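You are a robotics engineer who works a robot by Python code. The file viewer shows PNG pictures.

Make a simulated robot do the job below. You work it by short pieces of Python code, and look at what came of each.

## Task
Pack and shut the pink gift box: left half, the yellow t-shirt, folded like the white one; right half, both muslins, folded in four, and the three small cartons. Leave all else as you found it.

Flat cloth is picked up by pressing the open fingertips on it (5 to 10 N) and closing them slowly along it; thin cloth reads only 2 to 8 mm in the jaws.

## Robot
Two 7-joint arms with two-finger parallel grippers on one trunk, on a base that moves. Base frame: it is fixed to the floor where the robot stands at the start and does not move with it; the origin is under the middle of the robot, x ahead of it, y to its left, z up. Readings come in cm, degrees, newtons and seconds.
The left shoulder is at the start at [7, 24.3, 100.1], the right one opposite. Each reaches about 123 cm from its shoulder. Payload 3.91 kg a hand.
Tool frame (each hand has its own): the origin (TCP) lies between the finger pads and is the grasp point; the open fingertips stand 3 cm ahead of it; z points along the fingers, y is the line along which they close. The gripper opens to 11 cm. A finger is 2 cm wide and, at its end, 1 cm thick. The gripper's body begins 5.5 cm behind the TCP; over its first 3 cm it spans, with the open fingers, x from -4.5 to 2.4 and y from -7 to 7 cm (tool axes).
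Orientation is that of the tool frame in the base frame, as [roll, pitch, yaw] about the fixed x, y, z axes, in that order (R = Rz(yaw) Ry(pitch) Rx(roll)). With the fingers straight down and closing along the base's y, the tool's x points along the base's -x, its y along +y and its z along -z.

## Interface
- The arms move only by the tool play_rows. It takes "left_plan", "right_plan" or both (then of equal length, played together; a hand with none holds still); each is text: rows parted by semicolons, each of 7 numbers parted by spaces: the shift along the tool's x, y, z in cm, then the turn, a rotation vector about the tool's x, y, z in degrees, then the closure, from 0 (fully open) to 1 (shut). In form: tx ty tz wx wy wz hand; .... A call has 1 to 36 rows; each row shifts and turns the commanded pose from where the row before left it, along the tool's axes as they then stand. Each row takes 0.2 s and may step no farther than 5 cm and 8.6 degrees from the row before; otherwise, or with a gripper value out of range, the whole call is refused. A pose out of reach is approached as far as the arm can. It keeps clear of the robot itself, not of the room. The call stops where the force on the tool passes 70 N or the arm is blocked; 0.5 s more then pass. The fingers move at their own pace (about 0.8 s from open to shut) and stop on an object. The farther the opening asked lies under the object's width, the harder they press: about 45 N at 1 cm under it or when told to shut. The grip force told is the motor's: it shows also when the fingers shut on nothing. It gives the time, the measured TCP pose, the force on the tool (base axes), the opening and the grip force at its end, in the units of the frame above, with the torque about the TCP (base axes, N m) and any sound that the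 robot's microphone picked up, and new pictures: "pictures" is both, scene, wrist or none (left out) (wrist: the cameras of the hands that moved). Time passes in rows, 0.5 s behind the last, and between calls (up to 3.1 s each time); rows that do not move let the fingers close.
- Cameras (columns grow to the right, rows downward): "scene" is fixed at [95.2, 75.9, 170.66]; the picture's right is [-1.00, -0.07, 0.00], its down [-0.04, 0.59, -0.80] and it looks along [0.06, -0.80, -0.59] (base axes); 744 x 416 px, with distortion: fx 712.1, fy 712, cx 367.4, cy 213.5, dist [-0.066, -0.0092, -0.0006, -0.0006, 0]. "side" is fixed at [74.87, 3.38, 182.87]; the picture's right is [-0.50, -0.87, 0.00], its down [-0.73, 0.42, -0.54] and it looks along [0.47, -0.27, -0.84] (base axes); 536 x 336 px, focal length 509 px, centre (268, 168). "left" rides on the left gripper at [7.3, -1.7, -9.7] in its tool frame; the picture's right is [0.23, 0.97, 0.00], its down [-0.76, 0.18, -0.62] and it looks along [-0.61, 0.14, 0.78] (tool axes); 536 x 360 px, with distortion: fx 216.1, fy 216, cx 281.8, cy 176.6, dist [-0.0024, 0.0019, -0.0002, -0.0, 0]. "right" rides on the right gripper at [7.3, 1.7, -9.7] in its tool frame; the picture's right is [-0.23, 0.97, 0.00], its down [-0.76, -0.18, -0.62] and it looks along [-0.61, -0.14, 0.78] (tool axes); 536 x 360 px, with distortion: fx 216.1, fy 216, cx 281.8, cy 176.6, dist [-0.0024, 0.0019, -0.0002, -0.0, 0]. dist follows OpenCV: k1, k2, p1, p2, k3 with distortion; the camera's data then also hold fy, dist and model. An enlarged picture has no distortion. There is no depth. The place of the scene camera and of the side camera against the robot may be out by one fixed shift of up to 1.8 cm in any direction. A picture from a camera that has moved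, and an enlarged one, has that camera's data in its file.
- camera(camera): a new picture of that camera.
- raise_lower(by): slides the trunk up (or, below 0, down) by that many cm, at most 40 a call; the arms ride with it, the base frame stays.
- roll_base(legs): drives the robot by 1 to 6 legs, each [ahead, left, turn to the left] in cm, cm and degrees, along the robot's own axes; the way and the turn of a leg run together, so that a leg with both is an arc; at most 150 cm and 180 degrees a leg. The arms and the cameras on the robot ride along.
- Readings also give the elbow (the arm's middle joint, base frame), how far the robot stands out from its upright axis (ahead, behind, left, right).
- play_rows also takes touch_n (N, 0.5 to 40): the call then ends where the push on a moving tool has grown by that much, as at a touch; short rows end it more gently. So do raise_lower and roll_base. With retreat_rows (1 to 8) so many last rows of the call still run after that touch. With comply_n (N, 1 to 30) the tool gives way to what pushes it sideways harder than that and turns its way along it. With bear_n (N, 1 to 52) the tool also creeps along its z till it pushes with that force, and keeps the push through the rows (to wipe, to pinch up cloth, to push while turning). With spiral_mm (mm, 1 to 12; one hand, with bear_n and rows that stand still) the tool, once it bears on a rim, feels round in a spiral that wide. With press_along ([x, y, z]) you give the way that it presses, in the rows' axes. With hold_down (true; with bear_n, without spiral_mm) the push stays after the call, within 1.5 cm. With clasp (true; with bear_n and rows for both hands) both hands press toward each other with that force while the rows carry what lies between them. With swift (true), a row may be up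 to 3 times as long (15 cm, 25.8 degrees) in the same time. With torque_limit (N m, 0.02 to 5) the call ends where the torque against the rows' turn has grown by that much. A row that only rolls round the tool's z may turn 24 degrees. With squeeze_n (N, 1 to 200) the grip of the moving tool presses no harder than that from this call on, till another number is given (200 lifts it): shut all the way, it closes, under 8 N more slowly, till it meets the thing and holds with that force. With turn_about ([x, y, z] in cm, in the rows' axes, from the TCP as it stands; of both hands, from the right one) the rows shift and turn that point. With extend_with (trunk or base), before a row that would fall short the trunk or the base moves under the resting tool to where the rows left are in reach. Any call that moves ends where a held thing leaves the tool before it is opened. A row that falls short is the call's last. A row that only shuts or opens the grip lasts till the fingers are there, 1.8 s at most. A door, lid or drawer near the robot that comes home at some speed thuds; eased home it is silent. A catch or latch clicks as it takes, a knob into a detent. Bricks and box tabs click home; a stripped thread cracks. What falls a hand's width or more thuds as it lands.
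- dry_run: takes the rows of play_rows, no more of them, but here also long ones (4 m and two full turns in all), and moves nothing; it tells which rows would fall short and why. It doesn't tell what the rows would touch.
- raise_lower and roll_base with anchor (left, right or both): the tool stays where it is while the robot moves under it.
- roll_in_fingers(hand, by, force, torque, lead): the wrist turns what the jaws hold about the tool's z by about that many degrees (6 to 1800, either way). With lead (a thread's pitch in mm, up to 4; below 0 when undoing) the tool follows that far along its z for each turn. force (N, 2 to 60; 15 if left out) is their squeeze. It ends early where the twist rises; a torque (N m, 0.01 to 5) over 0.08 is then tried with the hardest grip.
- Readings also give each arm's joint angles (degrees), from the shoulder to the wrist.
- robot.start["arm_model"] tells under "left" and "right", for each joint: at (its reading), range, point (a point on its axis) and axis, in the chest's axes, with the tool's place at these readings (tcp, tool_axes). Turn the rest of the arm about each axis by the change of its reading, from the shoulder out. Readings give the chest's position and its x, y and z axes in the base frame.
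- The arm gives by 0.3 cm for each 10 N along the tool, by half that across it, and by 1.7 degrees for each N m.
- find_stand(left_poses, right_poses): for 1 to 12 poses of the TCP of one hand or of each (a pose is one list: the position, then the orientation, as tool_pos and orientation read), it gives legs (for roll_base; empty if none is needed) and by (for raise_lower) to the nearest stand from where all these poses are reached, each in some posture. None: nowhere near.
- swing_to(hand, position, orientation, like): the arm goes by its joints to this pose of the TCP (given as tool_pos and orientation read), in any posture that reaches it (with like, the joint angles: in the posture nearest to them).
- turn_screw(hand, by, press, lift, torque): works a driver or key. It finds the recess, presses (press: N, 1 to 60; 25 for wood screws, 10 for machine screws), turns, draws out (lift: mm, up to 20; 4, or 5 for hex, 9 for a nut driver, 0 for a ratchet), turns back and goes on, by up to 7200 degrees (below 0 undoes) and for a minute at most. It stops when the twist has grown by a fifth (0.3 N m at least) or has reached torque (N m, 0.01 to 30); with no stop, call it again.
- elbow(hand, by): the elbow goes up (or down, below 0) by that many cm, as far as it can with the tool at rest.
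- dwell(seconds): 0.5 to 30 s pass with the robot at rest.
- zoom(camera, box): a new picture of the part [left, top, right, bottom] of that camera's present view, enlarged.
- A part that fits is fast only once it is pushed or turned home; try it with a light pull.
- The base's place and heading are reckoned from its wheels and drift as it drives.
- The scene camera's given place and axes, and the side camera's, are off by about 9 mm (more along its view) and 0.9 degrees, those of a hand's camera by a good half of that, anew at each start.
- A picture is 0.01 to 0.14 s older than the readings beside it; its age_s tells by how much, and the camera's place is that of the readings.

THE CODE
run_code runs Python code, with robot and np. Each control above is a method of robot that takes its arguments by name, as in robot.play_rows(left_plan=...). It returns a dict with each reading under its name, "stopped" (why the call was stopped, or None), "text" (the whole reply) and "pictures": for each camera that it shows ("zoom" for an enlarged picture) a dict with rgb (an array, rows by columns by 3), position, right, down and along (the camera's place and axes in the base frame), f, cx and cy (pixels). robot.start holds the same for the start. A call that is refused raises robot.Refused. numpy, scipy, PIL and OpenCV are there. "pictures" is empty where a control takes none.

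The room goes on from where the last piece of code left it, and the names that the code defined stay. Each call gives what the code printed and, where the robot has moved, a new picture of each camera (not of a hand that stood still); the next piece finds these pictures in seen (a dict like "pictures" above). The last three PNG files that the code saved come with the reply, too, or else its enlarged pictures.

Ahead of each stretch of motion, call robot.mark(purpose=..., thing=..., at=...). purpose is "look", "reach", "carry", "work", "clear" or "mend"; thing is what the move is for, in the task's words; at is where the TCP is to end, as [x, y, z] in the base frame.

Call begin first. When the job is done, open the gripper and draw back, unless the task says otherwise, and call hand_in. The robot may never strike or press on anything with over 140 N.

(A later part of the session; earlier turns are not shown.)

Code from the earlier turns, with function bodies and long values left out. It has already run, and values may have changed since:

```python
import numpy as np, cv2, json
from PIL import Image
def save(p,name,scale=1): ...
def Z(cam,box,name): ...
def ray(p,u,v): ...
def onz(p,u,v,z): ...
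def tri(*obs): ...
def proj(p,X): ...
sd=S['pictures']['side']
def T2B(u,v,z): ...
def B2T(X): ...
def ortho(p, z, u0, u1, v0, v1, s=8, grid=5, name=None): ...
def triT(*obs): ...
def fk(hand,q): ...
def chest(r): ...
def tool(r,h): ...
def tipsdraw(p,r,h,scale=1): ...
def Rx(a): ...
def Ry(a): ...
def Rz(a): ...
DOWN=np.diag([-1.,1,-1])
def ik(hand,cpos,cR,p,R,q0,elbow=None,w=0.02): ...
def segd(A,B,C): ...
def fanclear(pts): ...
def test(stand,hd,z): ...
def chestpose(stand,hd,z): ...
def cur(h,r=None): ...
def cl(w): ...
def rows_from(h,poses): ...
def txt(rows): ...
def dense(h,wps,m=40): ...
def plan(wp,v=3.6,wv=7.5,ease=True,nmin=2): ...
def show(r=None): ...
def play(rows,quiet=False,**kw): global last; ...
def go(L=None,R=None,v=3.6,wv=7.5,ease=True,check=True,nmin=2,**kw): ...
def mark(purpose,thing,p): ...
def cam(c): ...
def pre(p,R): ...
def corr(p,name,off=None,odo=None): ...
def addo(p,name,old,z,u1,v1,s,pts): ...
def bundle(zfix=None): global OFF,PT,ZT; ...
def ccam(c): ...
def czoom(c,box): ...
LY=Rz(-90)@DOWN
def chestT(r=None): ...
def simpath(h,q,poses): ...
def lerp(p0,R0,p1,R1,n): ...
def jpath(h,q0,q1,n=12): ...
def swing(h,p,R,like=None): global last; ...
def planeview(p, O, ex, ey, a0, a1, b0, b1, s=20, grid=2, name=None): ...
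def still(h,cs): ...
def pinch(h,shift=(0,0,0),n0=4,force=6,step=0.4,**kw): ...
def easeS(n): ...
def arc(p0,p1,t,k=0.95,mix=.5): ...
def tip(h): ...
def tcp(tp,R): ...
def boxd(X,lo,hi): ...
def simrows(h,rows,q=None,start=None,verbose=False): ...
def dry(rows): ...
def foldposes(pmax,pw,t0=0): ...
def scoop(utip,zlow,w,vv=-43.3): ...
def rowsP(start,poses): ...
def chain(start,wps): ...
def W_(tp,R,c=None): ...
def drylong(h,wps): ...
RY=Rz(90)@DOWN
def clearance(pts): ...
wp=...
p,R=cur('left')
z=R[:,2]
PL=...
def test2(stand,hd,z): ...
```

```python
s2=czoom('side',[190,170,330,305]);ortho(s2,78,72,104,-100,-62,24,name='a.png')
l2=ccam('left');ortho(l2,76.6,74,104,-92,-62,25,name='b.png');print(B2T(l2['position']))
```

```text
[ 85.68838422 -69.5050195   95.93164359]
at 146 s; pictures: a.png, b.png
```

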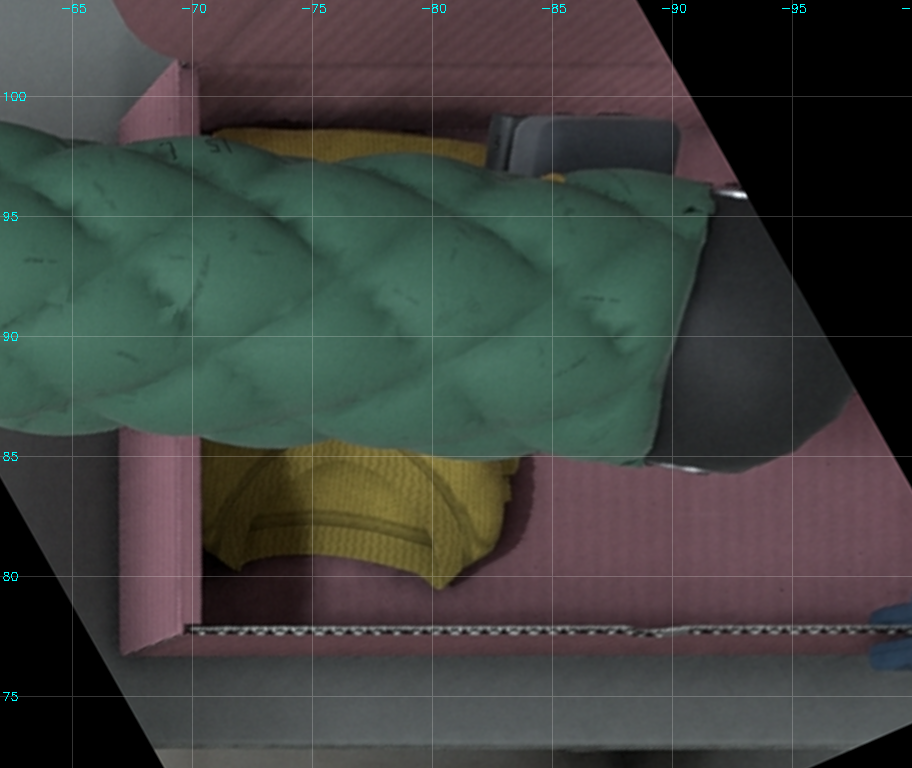

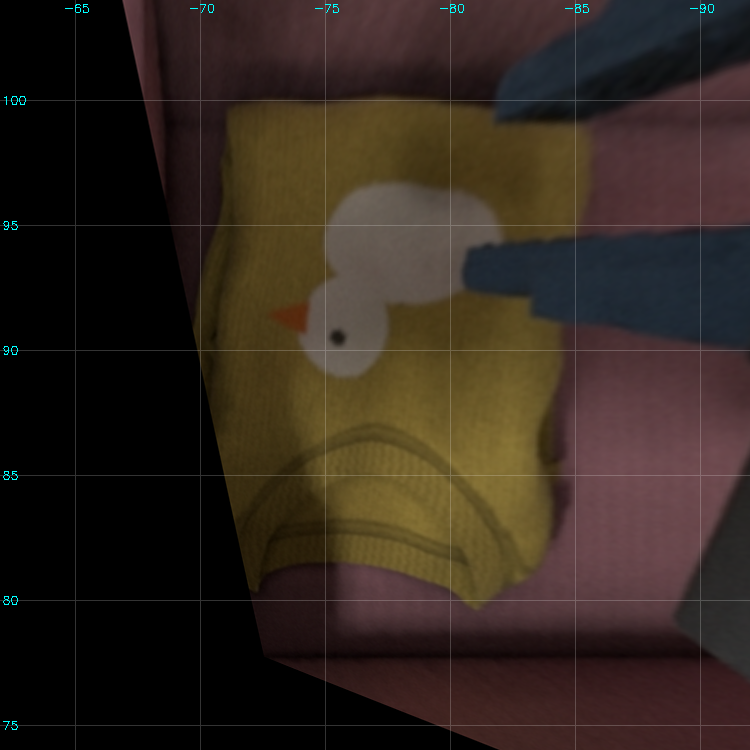

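```python
mark('work','yellow t-shirt',(89.5,-78,80.8))
go(L=[((89.5,-76.5,83.5),LY,cl(7))],v=2,wv=6)
go(L=[((89.5,-76.5,80.2),LY)],v=0.5,ease=False,touch_n=1.5)
p,_=cur('left')
go(L=[(p+[0.1,-1.6,0],Rz(4)@LY)],v=0.5,wv=1.5,bear_n=2.5)
```

```text
6 rows: every row is in reach
left clear (5.0, 'lid') err 0.0 end q [ 54.  -6. -77.  57.  51. -83.  -8.] elb [ 80. -28. 111.]
left uvz [ 89.42 -76.57  83.49] z [ 0.  0. -1.] x [-0.  1.  0.] F [0.1 0.2 0.2] w 7.02 gf 0.1 elb [ 80. -27. 111.] q [ 54.  -6. -77.  59.  50. -84.  -7.]
right uvz [ 77.18 -97.95  83.33] z [ 0. -0. -1.] x [-0. -1.  0.] F [-0.5  0.4  0.5] w 0.27 gf 27.0 elb [  38. -101.  135.] q [  81.   59. -121.   88.   85.  -50.  -78.]
t: 148.0 | left joints allow a turn about the tool's z of: [170.0, -180.0] | stopped: None
7 rows: every row is in reach
left clear (5.0, 'lid') err 0.0 end q [ 52.  -8. -78.  53.  50. -80. -10.] elb [ 78. -29. 110.]
left uvz [ 89.58 -76.45  80.41] z [-0. -0. -1.] x [-0.  1. -0.] F [ 0.2 -0.   1.2] w 7.02 gf 0.1 elb [ 79. -28. 110.] q [ 52.  -7. -77.  55.  50. -81.  -9.]
right uvz [ 77.18 -97.95  83.33] z [ 0. -0. -1.] x [-0. -1.  0.] F [-0.5 -0.1  0.1] w 0.27 gf 26.6 elb [  38. -101.  135.] q [  81.   59. -121.   88.   85.  -50.  -78.]
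t: 150.2 | left joints allow a turn about the tool's z of: [170.0, -180.0] | stopped in row 7 (left hand): the force on the tool changed by as much as was asked; the commanded pose now lies on the row's line, as far along as the tool got | stopped: stopped in row 7 (left hand): the force on the tool changed by as much as was asked; the commanded pose now lies on the row's line, as far along as the tool got
6 rows: every row is in reach
left clear (4.8, 'lid') err 0.0 end q [ 52. -10. -77.  49.  49. -80.  -7.] elb [ 77. -31. 111.]
left uvz [ 89.73 -78.06  80.29] z [ 0.  0. -1.] x [-0.07  1.    0.  ] F [0.1 1.5 2.1] w 7.02 gf 0.0 elb [ 77. -30. 111.] q [ 52.  -9. -77.  52.  49. -80.  -6.]
right uvz [ 77.18 -97.95  83.33] z [ 0. -0. -1.] x [-0. -1.  0.] F [-0.4 -0.2  0.2] w 0.27 gf 26.3 elb [  38. -101.  135.] q [  81.   58. -121.   88.   85.  -50.  -78.]
t: 151.8 | left joints allow a turn about the tool's z of: [170.0, -170.0] | stopped: None
at 152 s; pictures: scene, left, side
```

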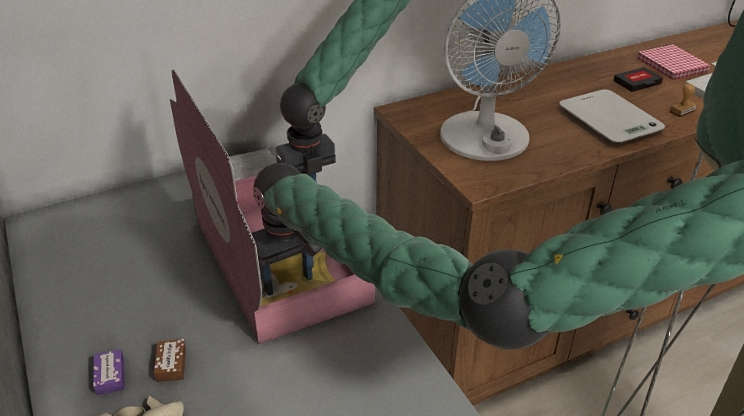

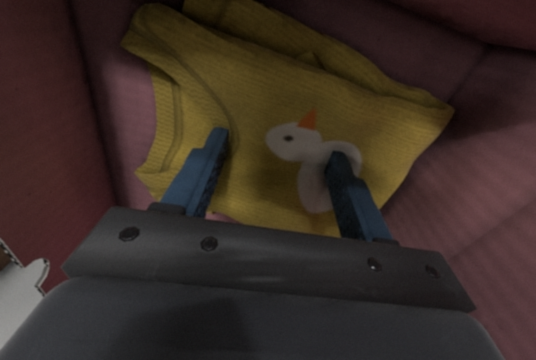

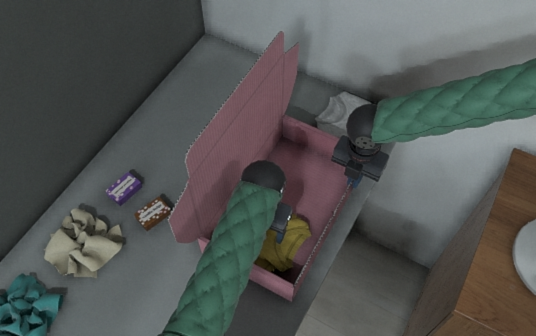

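```python
pL,RL=cur('left');pR,RR=cur('right')
mark('clear','pink gift box',pR+[0,0,8])
play({'right':rows_from('right',[(pR,RR,cl(3)),(pR+[0,0,.5],RR,cl(3)),(pR+[0,0,2.5],RR,cl(3))]),'left':rows_from('left',[(pL+[0,0,.6],RL,cl(7)),(pL+[0,0,2],RL,cl(7)),(pL+[0,0,4.5],RL,cl(7))])},quiet=True,squeeze_n=200)
mark('reach','muslin',(110,-49,97))
go(L=[((88,-75,94),LY,cl(4)),((89,-55,99),Rz(35)@LY,cl(4)),((110,-49,97),DOWN,cl(4))],R=[((77,-95,95),RY,cl(4)),((76,-82,103),Rz(45)@DOWN,cl(4)),((76,-64,103),DOWN,cl(4))],v=4.4,wv=8)
pb=ccam('right');ortho(pb,78,70,105,-112,-60,20,name='a.png')
pm0=ccam('left');ortho(pm0,77.5,105,140,-80,-20,18,name='b.png');
```

```text
17 rows: every row is in reach
left clear (5.2, 'lid') err 0.0 end q [  48.   17.  -50.   78.   45. -101.   63.] elb [ 85.  -6. 109.]
right clear (5.6, 'fan') err 0.0 end q [  88.   51. -113.  123.   75.  -71.   54.] elb [  46. -100.  139.]
left uvz [110.   -48.93  97.  ] z [ 0.  0. -1.] x [-1.  0. -0.] F [-0.2 -0.3 -0.1] w 4.02 gf 0.1 elb [ 86.  -4. 111.] q [ 51.  19. -55.  80.  50. -99.  66.]
right uvz [ 76.08 -64.08 102.92] z [ 0. -0. -1.] x [-1. -0.  0.] F [-0.4 -0.1  0.2] w 3.99 gf 0.0 elb [ 45. -99. 140.] q [  89.   52. -113.  124.   75.  -71.   55.]
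t: 157.6 | left joints allow a turn about the tool's z of: [240.0, -140.0] | right joints allow a turn about the tool's z of: [120.0, -230.0] | stopped: None
at 158 s; pictures: scene, right, left, side, a.png, b.png
```

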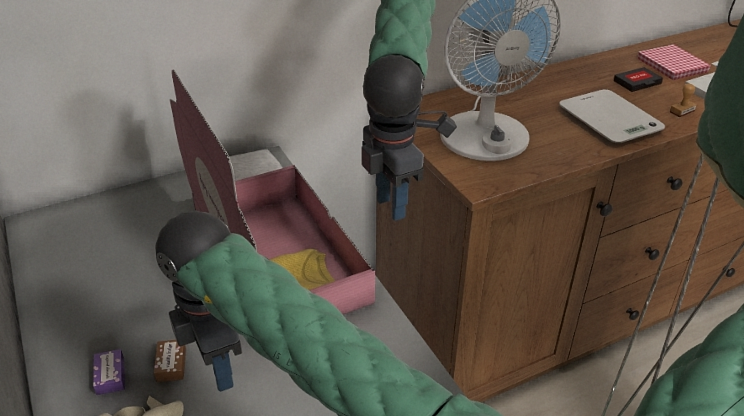

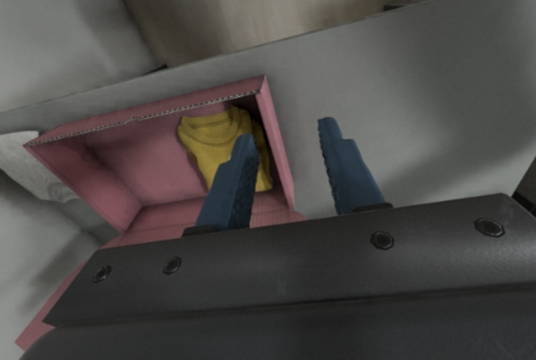

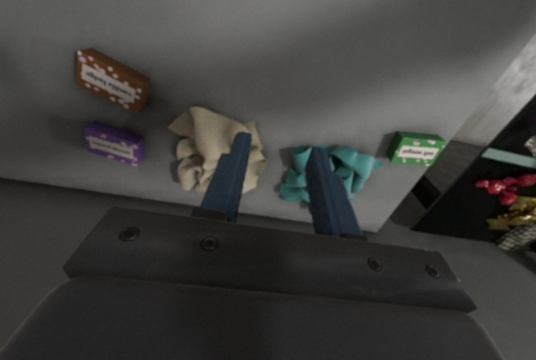

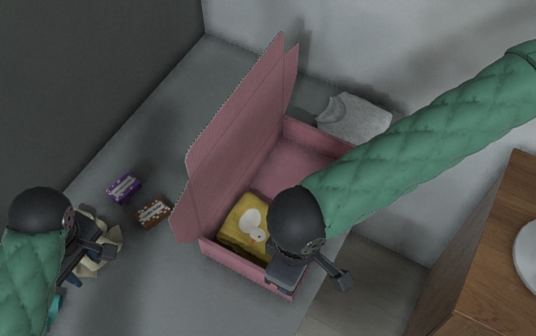

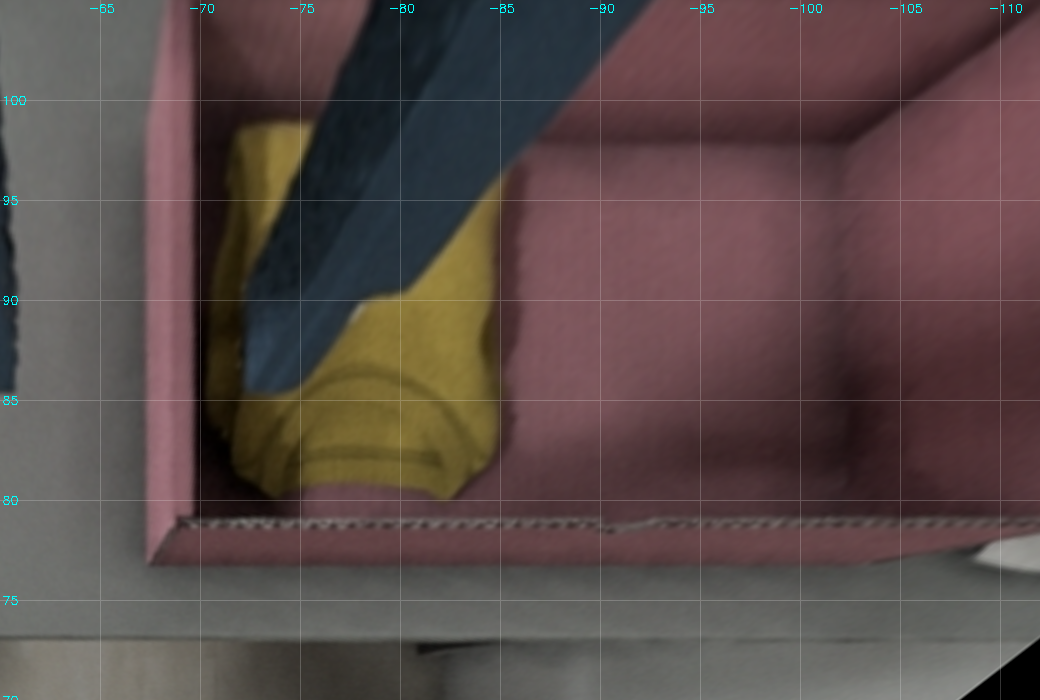

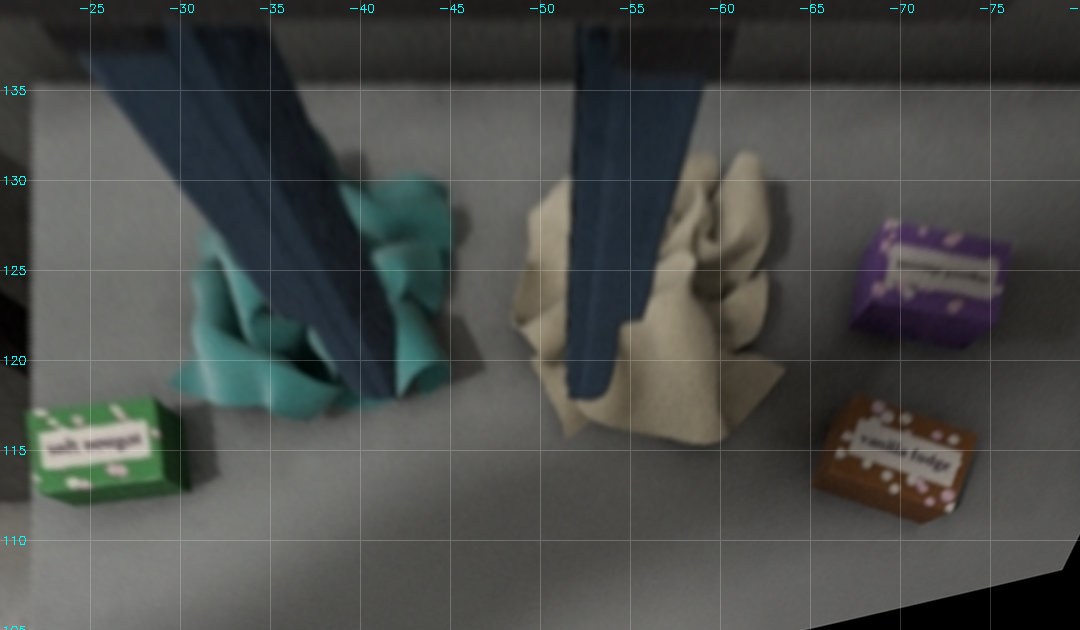

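```python
mark('reach','muslin',cur('left')[0])
last=robot.roll_base(legs=[[16,-8.5,-4.6]],anchor='both');show();print(chestT()[0],last['robot x, y, heading'])
pb2=ccam('right');pm1=ccam('left')
def shiftT(pa,pb_,z,box):
    A=cv2.cvtColor(ortho(pa,z,*box,20,grid=0),cv2.COLOR_RGB2GRAY).astype(np.float32);B=cv2.cvtColor(ortho(pb_,z,*box,20,grid=0),cv2.COLOR_RGB2GRAY).astype(np.float32)
    w=np.eye(2,3,dtype=np.float32);cc,w=cv2.findTransformECC(A,B,w,cv2.MOTION_TRANSLATION);return round(cc,3),'du',round(-w[1,2]/20,2),'dv',round(-w[0,2]/20,2)
print(shiftT(pm0,pm1,78,(110,129,-77,-65)),shiftT(pm0,pm1,78,(110,118,-31,-21)),shiftT(pb,pb2,78,(72,84,-86,-64)))
```

```text
left uvz [109.78 -48.46  96.95] z [ 0. -0. -1.] x [-1.    0.01 -0.  ] F [ 0.1 -0.1  0. ] w 4.02 gf 0.1 elb [ 94.  -1. 109.] q [  37.   40.  -49.  109.   53. -101.   75.]
right uvz [ 75.88 -63.52 102.95] z [ 0. -0. -1.] x [-1. -0. -0.] F [-0.3 -0.2  0. ] w 3.99 gf 0.0 elb [  61. -109.  136.] q [  85.   38. -114.  137.   66.  -76.   78.]
t: 162.2 | stopped: None
[ 39.33663455 -37.9620927  142.01      ] [52.42, -12.57, 5.9]
(0.893, 'du', np.float32(-0.26), 'dv', np.float32(0.53)) (0.899, 'du', np.float32(-0.32), 'dv', np.float32(0.51)) (0.847, 'du', np.float32(-0.27), 'dv', np.float32(0.44))
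at 162 s; pictures: scene, right, left, side
```

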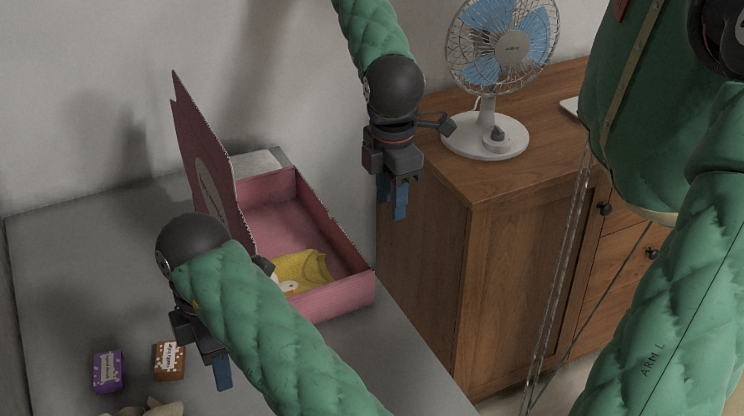

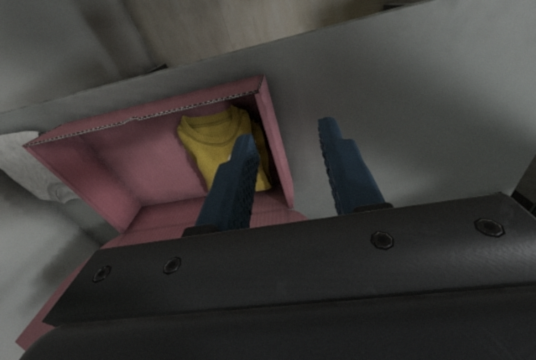

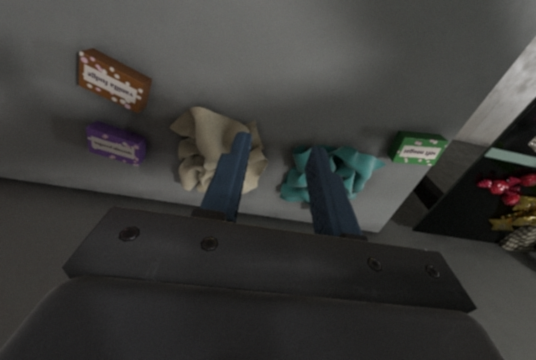

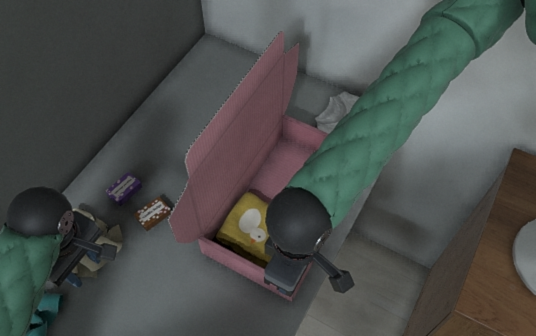

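```python
SHIFT=T2B(-.28,.5,0)
_corr=corr
def corr(p,name,off=None,odo=None):
    q=_corr(p,name,off,odo)
    if name in('scene','side'): q['position']=q['position']+SHIFT
    return q
za=czoom('left',[155,90,285,210]);zb=czoom('left',[265,125,395,215]);zc=czoom('side',[30,195,140,290])
save(za,'a.png',1.8);save(zb,'b.png',1.8)
Image.fromarray(np.hstack([ortho(corr(sd,'side'),77,110,136,-68,-44,28),ortho(za,77,110,136,-68,-44,28)])).save('c.png')
```

```text
at 162 s; pictures: a.png, b.png, c.png
```

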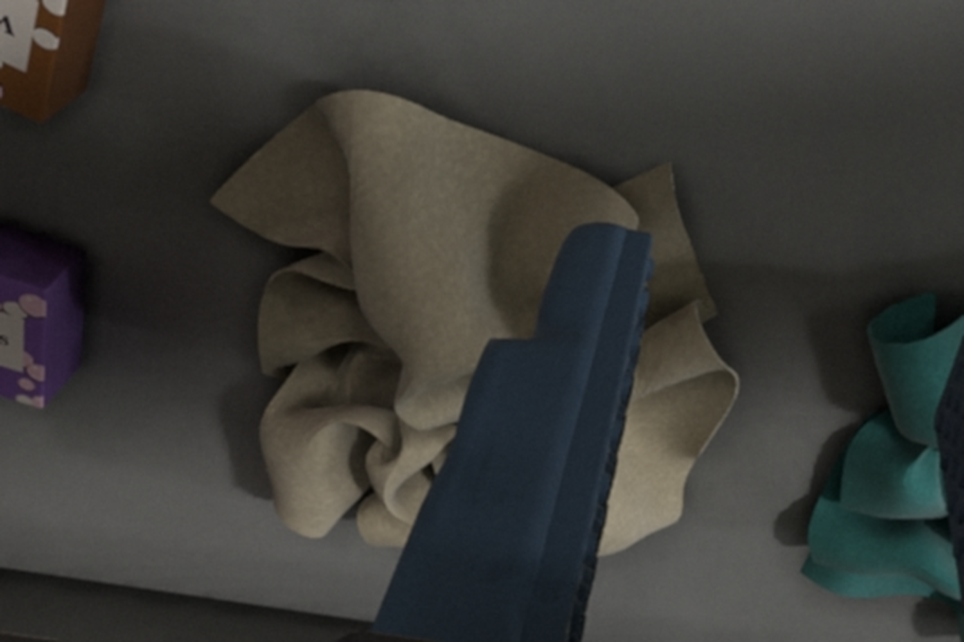

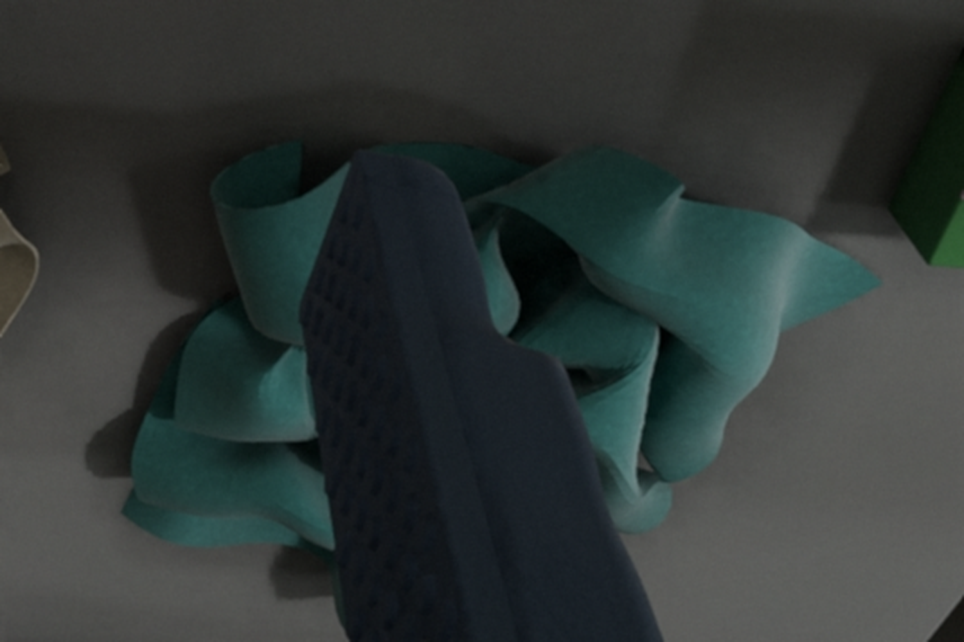

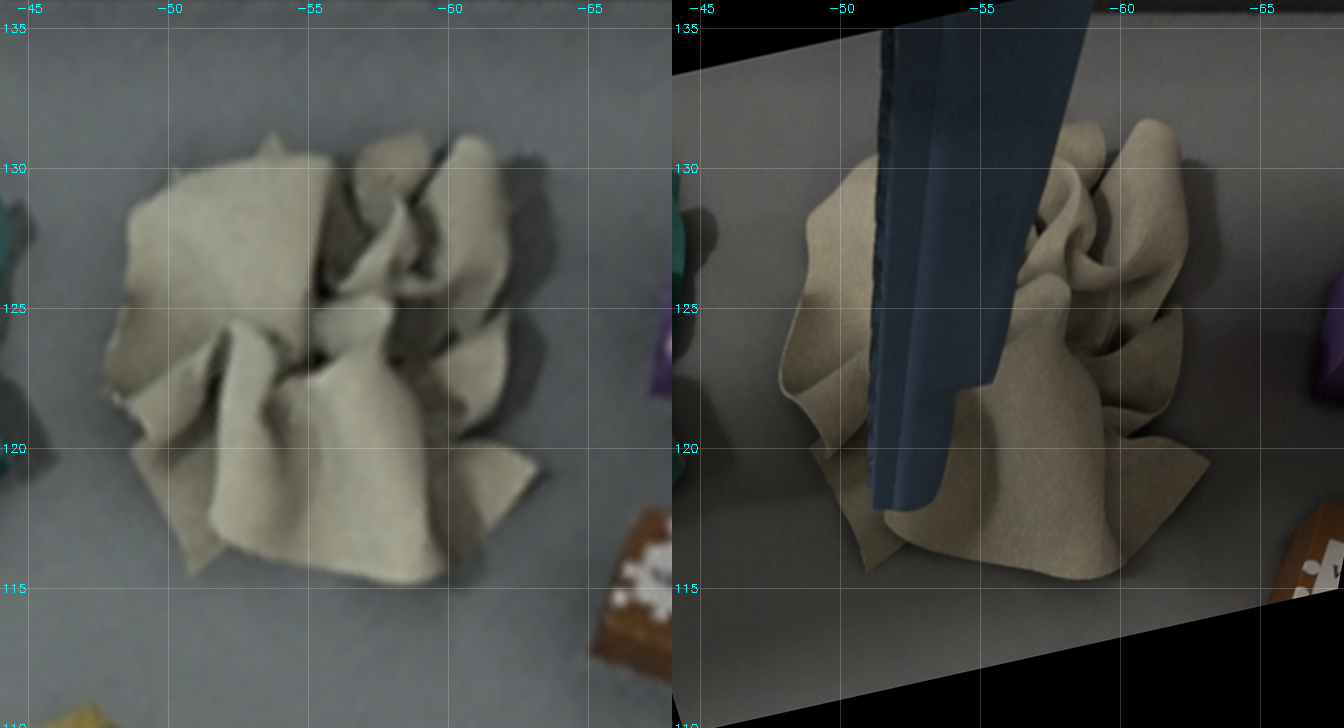

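```python
csd=corr(sd,'side')
def opt(p,z,u1,v1,s,x,y): return (p,)+tuple(proj(p,T2B(u1-(y+.5)/s,v1-(x+.5)/s,z))[0])
for nm,a,b in[('A',(540,468),(1210-672,463)),('B',(193,574),(867-672,570)),('B2',(131,452),(812-672,452)),('fold',(213,525),(885-672,517)),('flap',(148,446),(828-672,455))]:
    print(nm,triT(opt(csd,77,136,-44,28,*a),opt(za,77,136,-44,28,*b)),B2T(onz(*opt(za,77,136,-44,28,*b),76.2)).round(1))
```

```text
A (array([119.5, -63.3,  76.8]), [0.09, 0.09]) [119.9 -63.6  76.2]
B (array([115.9, -51. ,  76.2]), [0.06, 0.06]) [116.  -51.   76.2]
B2 (array([120.8, -48.9,  75.3]), [0.06, 0.06]) [120.3 -49.   76.2]
fold (array([117.1, -51.6,  77.5]), [0.12, 0.12]) [117.9 -51.7  76.2]
flap (array([121.2, -49.6,  74.6]), [0.08, 0.08]) [120.2 -49.6  76.2]
at 162 s; pictures: none, as the robot has not moved
```

```python
Rp=Rz(12)@LY
mark('reach','beige muslin',(117.7,-50.35,79.2))
go(L=[W_((116,-49.8,85),Rz(30)@LY,cl(2.7)),W_((117.7,-50.35,78.8),Rp,cl(2.7))],v=3,wv=8)
def ovl(im,h,u1,v1,s,tp=None,w=None):
    p,R=cur(h);tp=tip(h) if tp is None else tp;w=(last[h+'_width'] if w is None else w)/2
    for sg in(1,-1):
        q=tp+np.array([[1,sg*w,0],[1,sg*(w+1),0],[-1,sg*(w+1),0],[-1,sg*w,0]])@R.T
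        cv2.polylines(im,[np.c_[(v1-q[:,1])*s,(u1-q[:,0])*s].round().astype(np.int32)],True,(255,0,0),1)
    return im
Image.fromarray(ovl(ortho(czoom('left',[200,60,380,220]),76.2,110,126,-60,-44,50,grid=1),'left',126,-44,50)).save('a.png')
```

```text
12 rows: every row is in reach
left clear (5.4, 'bottles') err 0.0 end q [ 44.  36. -66.  86.  55. -82.  -9.] elb [ 97.  -6. 110.]
left uvz [117.65 -50.52  81.82] z [ 0.  0. -1.] x [-0.21  0.98  0.  ] F [0.1 0.2 0.2] w 2.73 gf 0.0 elb [ 97.  -5. 111.] q [ 44.  37. -66.  87.  54. -82.  -8.]
right uvz [ 75.87 -63.55 102.96] z [ 0. -0. -1.] x [-1. -0. -0.] F [-0.2 -0.2 -0.1] w 3.99 gf 0.1 elb [  61. -109.  136.] q [  85.   38. -114.  137.   66.  -76.   78.]
t: 165.6 | left joints allow a turn about the tool's z of: [170.0, -230.0] | stopped: None
at 166 s; pictures: scene, left, side, a.png
```

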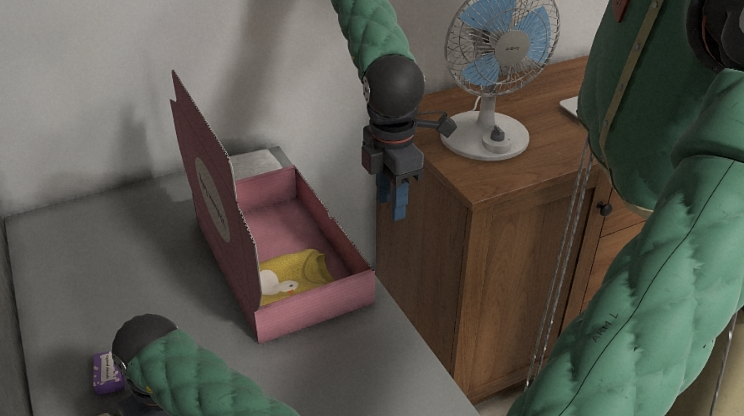

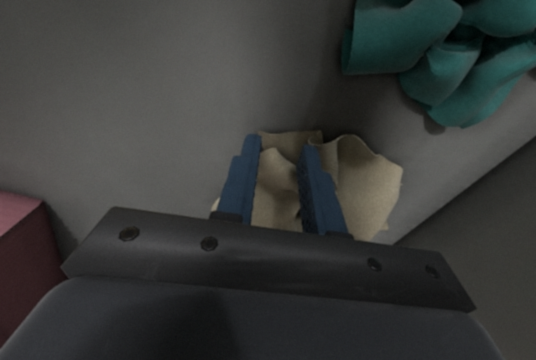

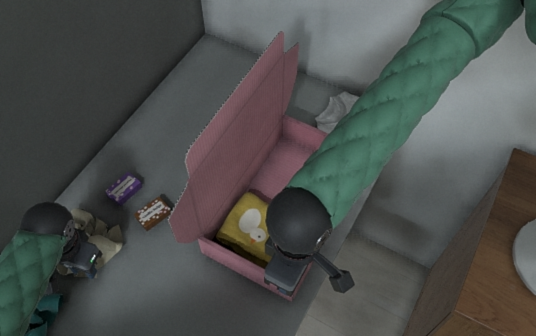

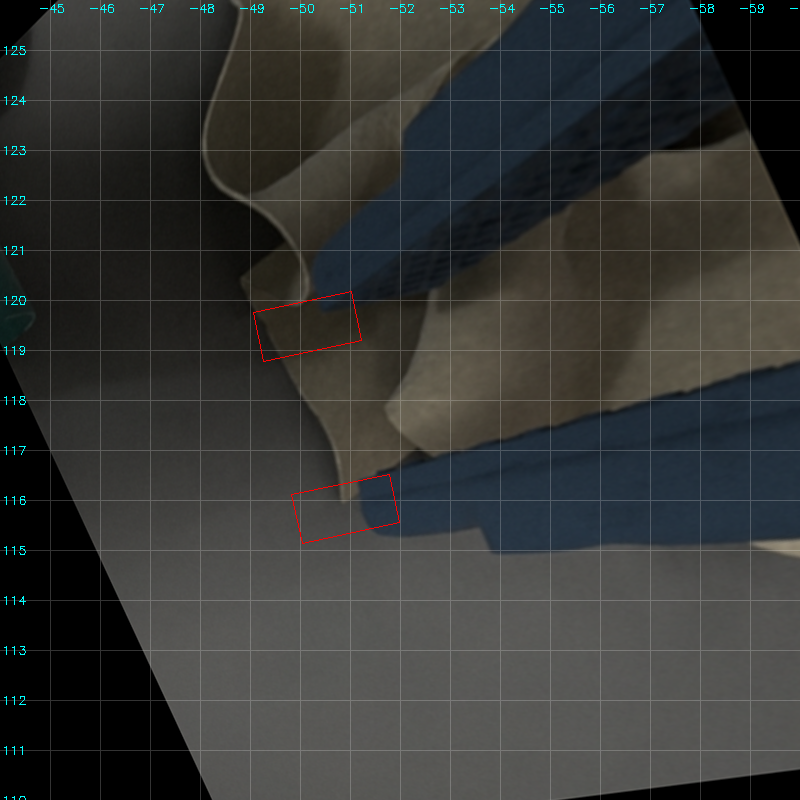

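```python
def boost(p,g=None):
    q=dict(p);a=p['rgb'].astype(float);g=g or 200/np.percentile(a,99);q['rgb']=np.clip(a*g,0,255).astype(np.uint8);return q
z=boost(czoom('left',[245,115,345,180]));save(z,'a.png',2)
z2=boost(czoom('left',[300,120,410,200]));save(z2,'b.png',2)
z3=dict(za);z3['rgb']=za['rgb'][70:230,310:430];save(boost(z3),'c.png',5)
```

```text
at 166 s; pictures: a.png, b.png, c.png
```

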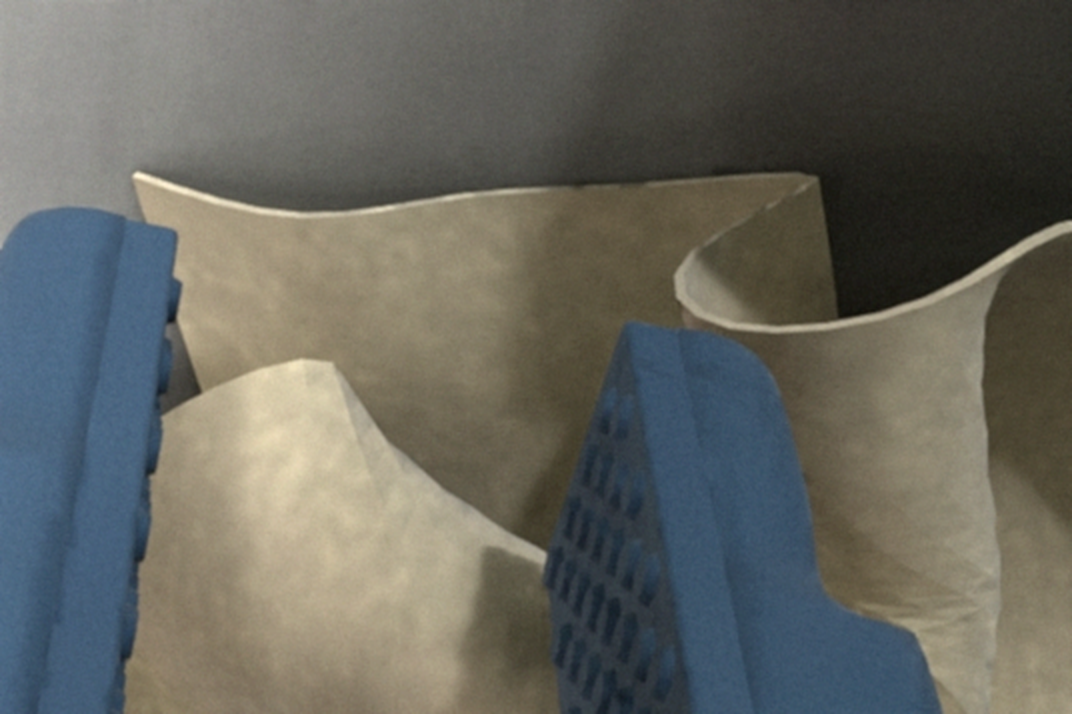

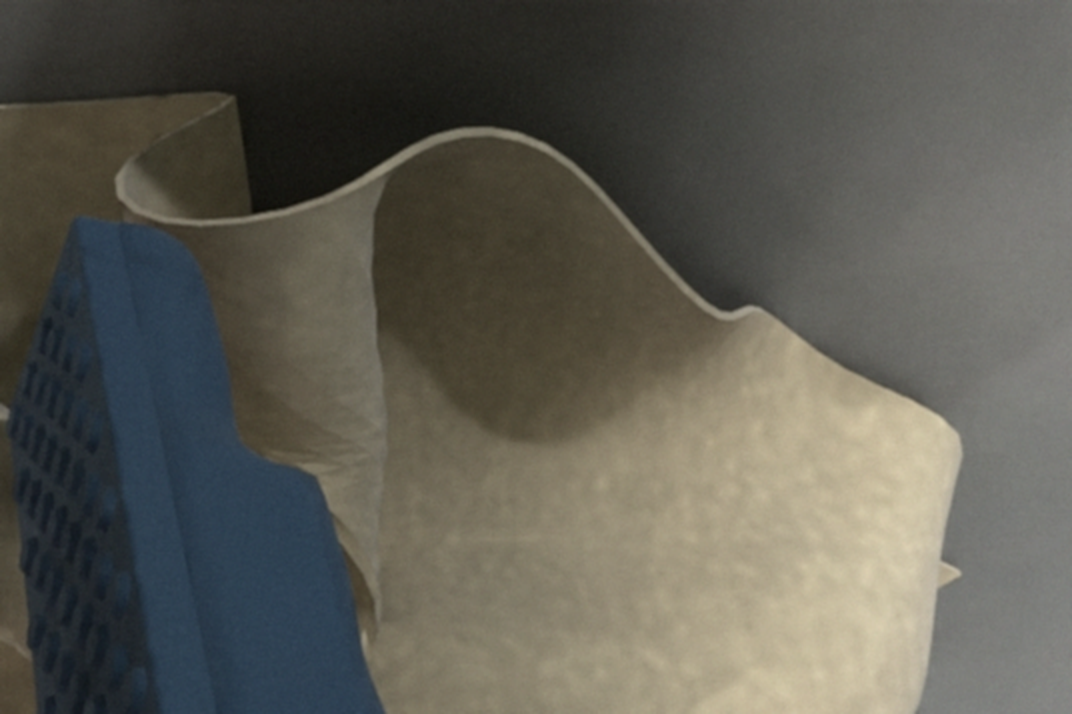

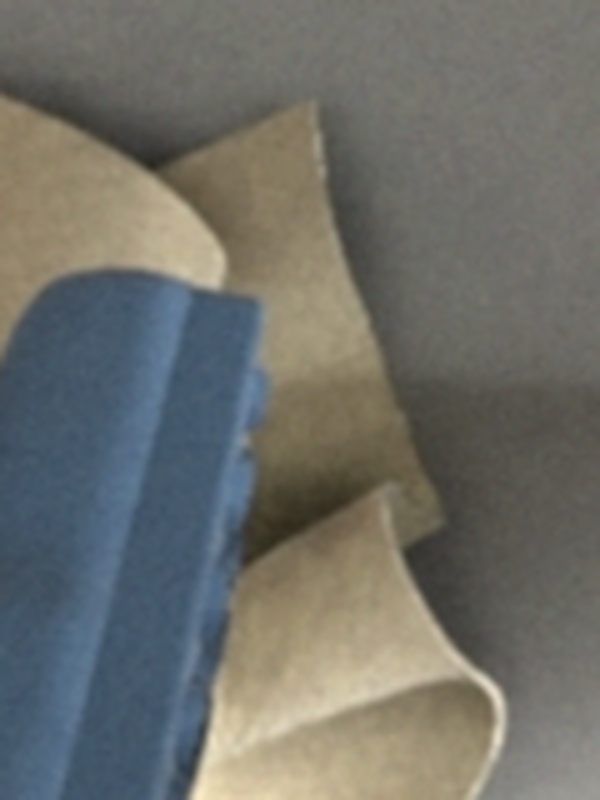

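```python
mark('reach','beige muslin',(117.3,-50.5,79.1))
go(L=[W_((117.3,-50.5,76.55),Rp,cl(2.4))],v=1.2)
pinch('left',(0,0,0),n0=3)
save(boost(czoom('left',[215,85,375,200])),'a.png',1.8)
```

```text
4 rows: every row is in reach
left clear (5.4, 'bottles') err 0.0 end q [ 43.  36. -67.  84.  54. -80.  -9.] elb [ 97.  -6. 109.]
left uvz [117.21 -50.47  79.51] z [ 0.  0. -1.] x [-0.21  0.98  0.  ] F [0.  0.  0.4] w 2.43 gf 0.0 elb [ 96.  -5. 110.] q [ 43.  36. -66.  86.  54. -80.  -9.]
right uvz [ 75.86 -63.55 102.96] z [ 0. -0. -1.] x [-1. -0. -0.] F [-0.4 -0.  -0.1] w 3.99 gf 0.1 elb [  61. -109.  136.] q [  85.   38. -114.  137.   66.  -76.   78.]
t: 166.8 | left joints allow a turn about the tool's z of: [170.0, -230.0] | stopped: None
left uvz [117.3  -50.46  79.13] z [ 0. -0. -1.] x [-0.21  0.98 -0.  ] F [ 1.  -0.6  6. ] w 0.0 gf 7.6 elb [ 96.  -6. 110.] q [ 43.  36. -66.  85.  54. -80.  -9.]
right uvz [ 75.84 -63.56 102.96] z [ 0. -0. -1.] x [-1. -0. -0.] F [-0.4 -0.1 -0.2] w 3.99 gf 0.0 elb [  61. -109.  136.] q [  85.   38. -114.  137.   66.  -76.   78.]
t: 179.4 | left joints allow a turn about the tool's z of: [170.0, -230.0] | stopped: None
at 179 s; pictures: scene, left, side, a.png
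```

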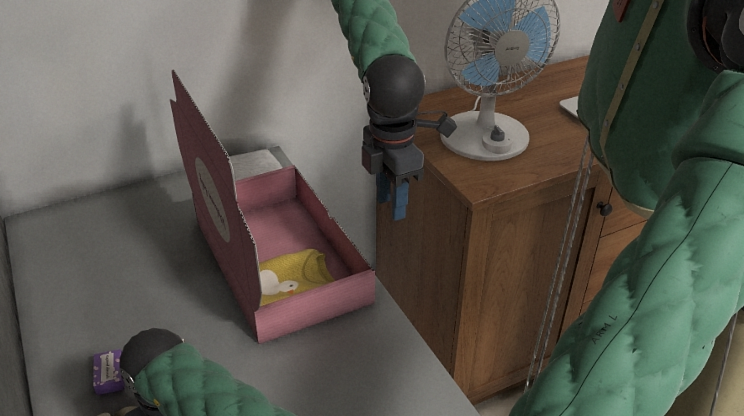

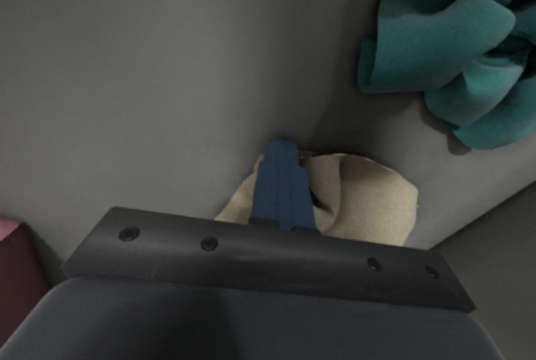

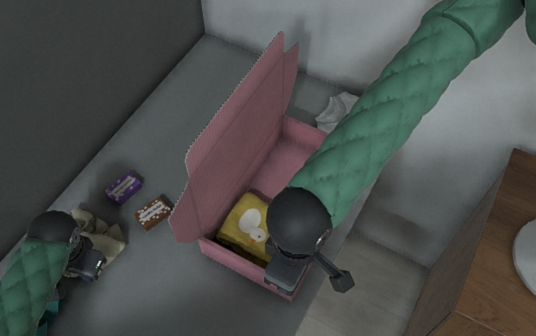

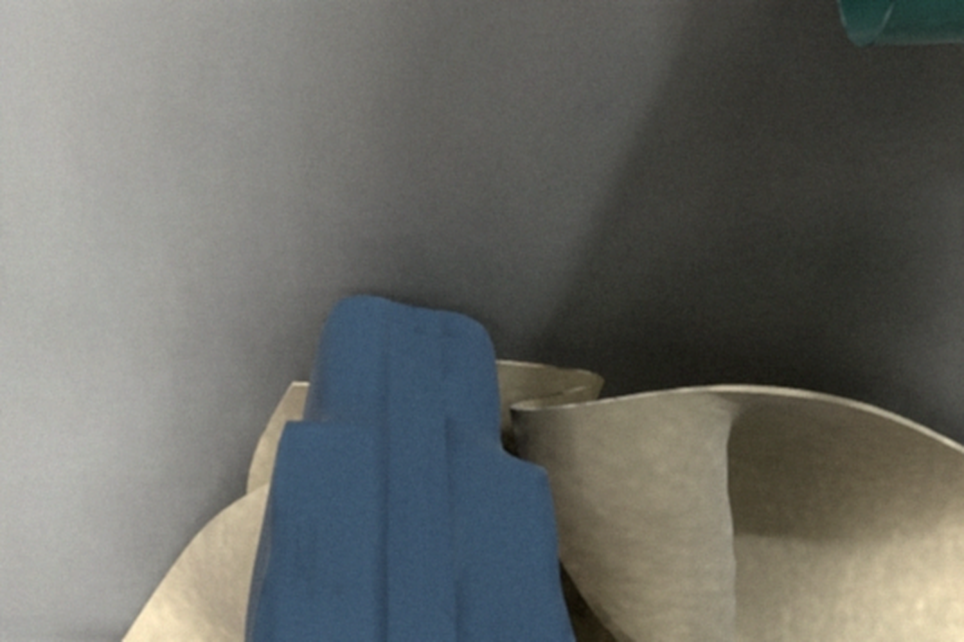

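```python
zz=czoom('left',[215,85,375,200])
for nm,px in[('tip',(293,383)),('edge',(250,470)),('crease',(602,378)),('edge2',(500,362))]:
    print(nm,[B2T(onz(zz,px[0]/1.8,px[1]/1.8,z)).round(1).tolist() for z in(76.2,76.8)])
Image.fromarray(ovl(ortho(boost(zz),76.2,110,126,-60,-44,50,grid=1),'left',126,-44,50)).save('a.png')
save(boost(czoom('side',[60,230,130,290])),'b.png',1.5)
```

```text
tip [[116.2, -51.0, 76.2], [116.1, -50.7, 76.8]]
edge [[116.2, -52.5, 76.2], [116.1, -52.1, 76.8]]
crease [[119.6, -49.4, 76.2], [119.3, -49.1, 76.8]]
edge2 [[118.3, -49.7, 76.2], [118.1, -49.4, 76.8]]
at 179 s; pictures: a.png, b.png
```

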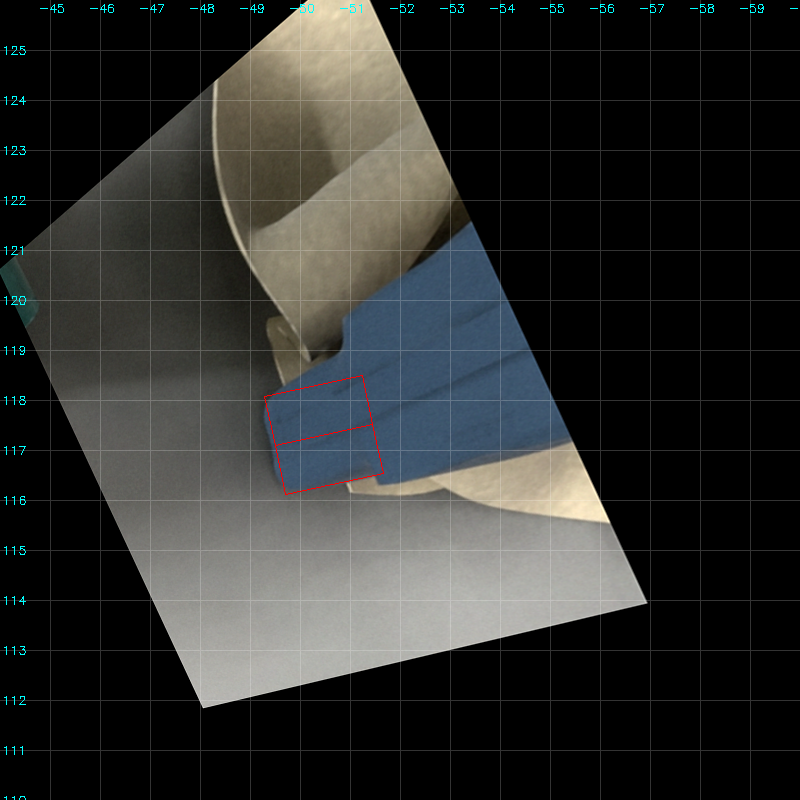

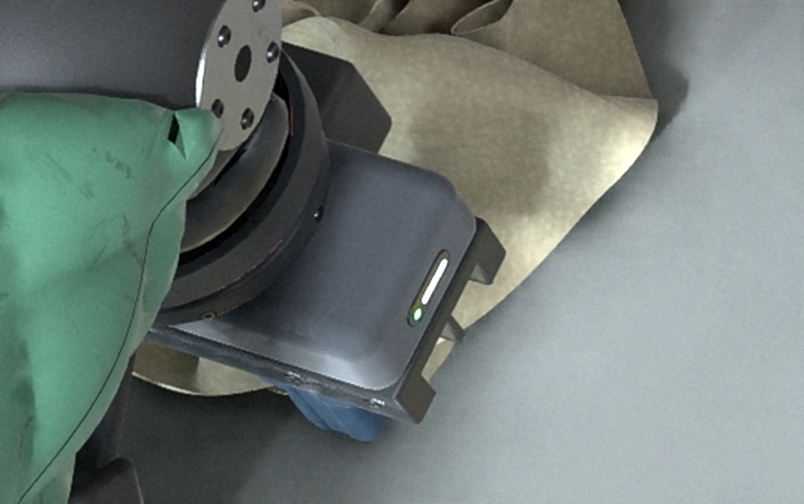

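```python
p,R=cur('left');mark('mend','beige muslin',p+[-.8,0,2.2])
go(L=[(p+[-.8,0,2.2],R,1.0)],v=1.2)
zz=boost(czoom('left',[215,85,375,200]));save(zz,'a.png',1.8)
Image.fromarray(ovl(ortho(zz,76.2,110,126,-60,-44,50,grid=1),'left',126,-44,50)).save('b.png')
```

```text
4 rows: every row is in reach
left clear (5.4, 'bottles') err 0.0 end q [ 43.  36. -66.  87.  54. -81.  -8.] elb [ 97.  -5. 110.]
left uvz [116.48 -50.51  81.08] z [-0. -0. -1.] x [-0.21  0.98  0.  ] F [-0.1 -0.  -0.1] w 0.0 gf 7.7 elb [ 96.  -5. 110.] q [ 43.  37. -66.  88.  54. -82.  -8.]
right uvz [ 75.87 -63.56 102.96] z [ 0. -0. -1.] x [-1. -0. -0.] F [-0.2  0.  -0.2] w 3.99 gf 0.1 elb [  61. -109.  136.] q [  85.   38. -114.  137.   66.  -76.   78.]
t: 180.7 | left joints allow a turn about the tool's z of: [170.0, -230.0] | stopped: None
at 181 s; pictures: scene, left, side, a.png, b.png
```

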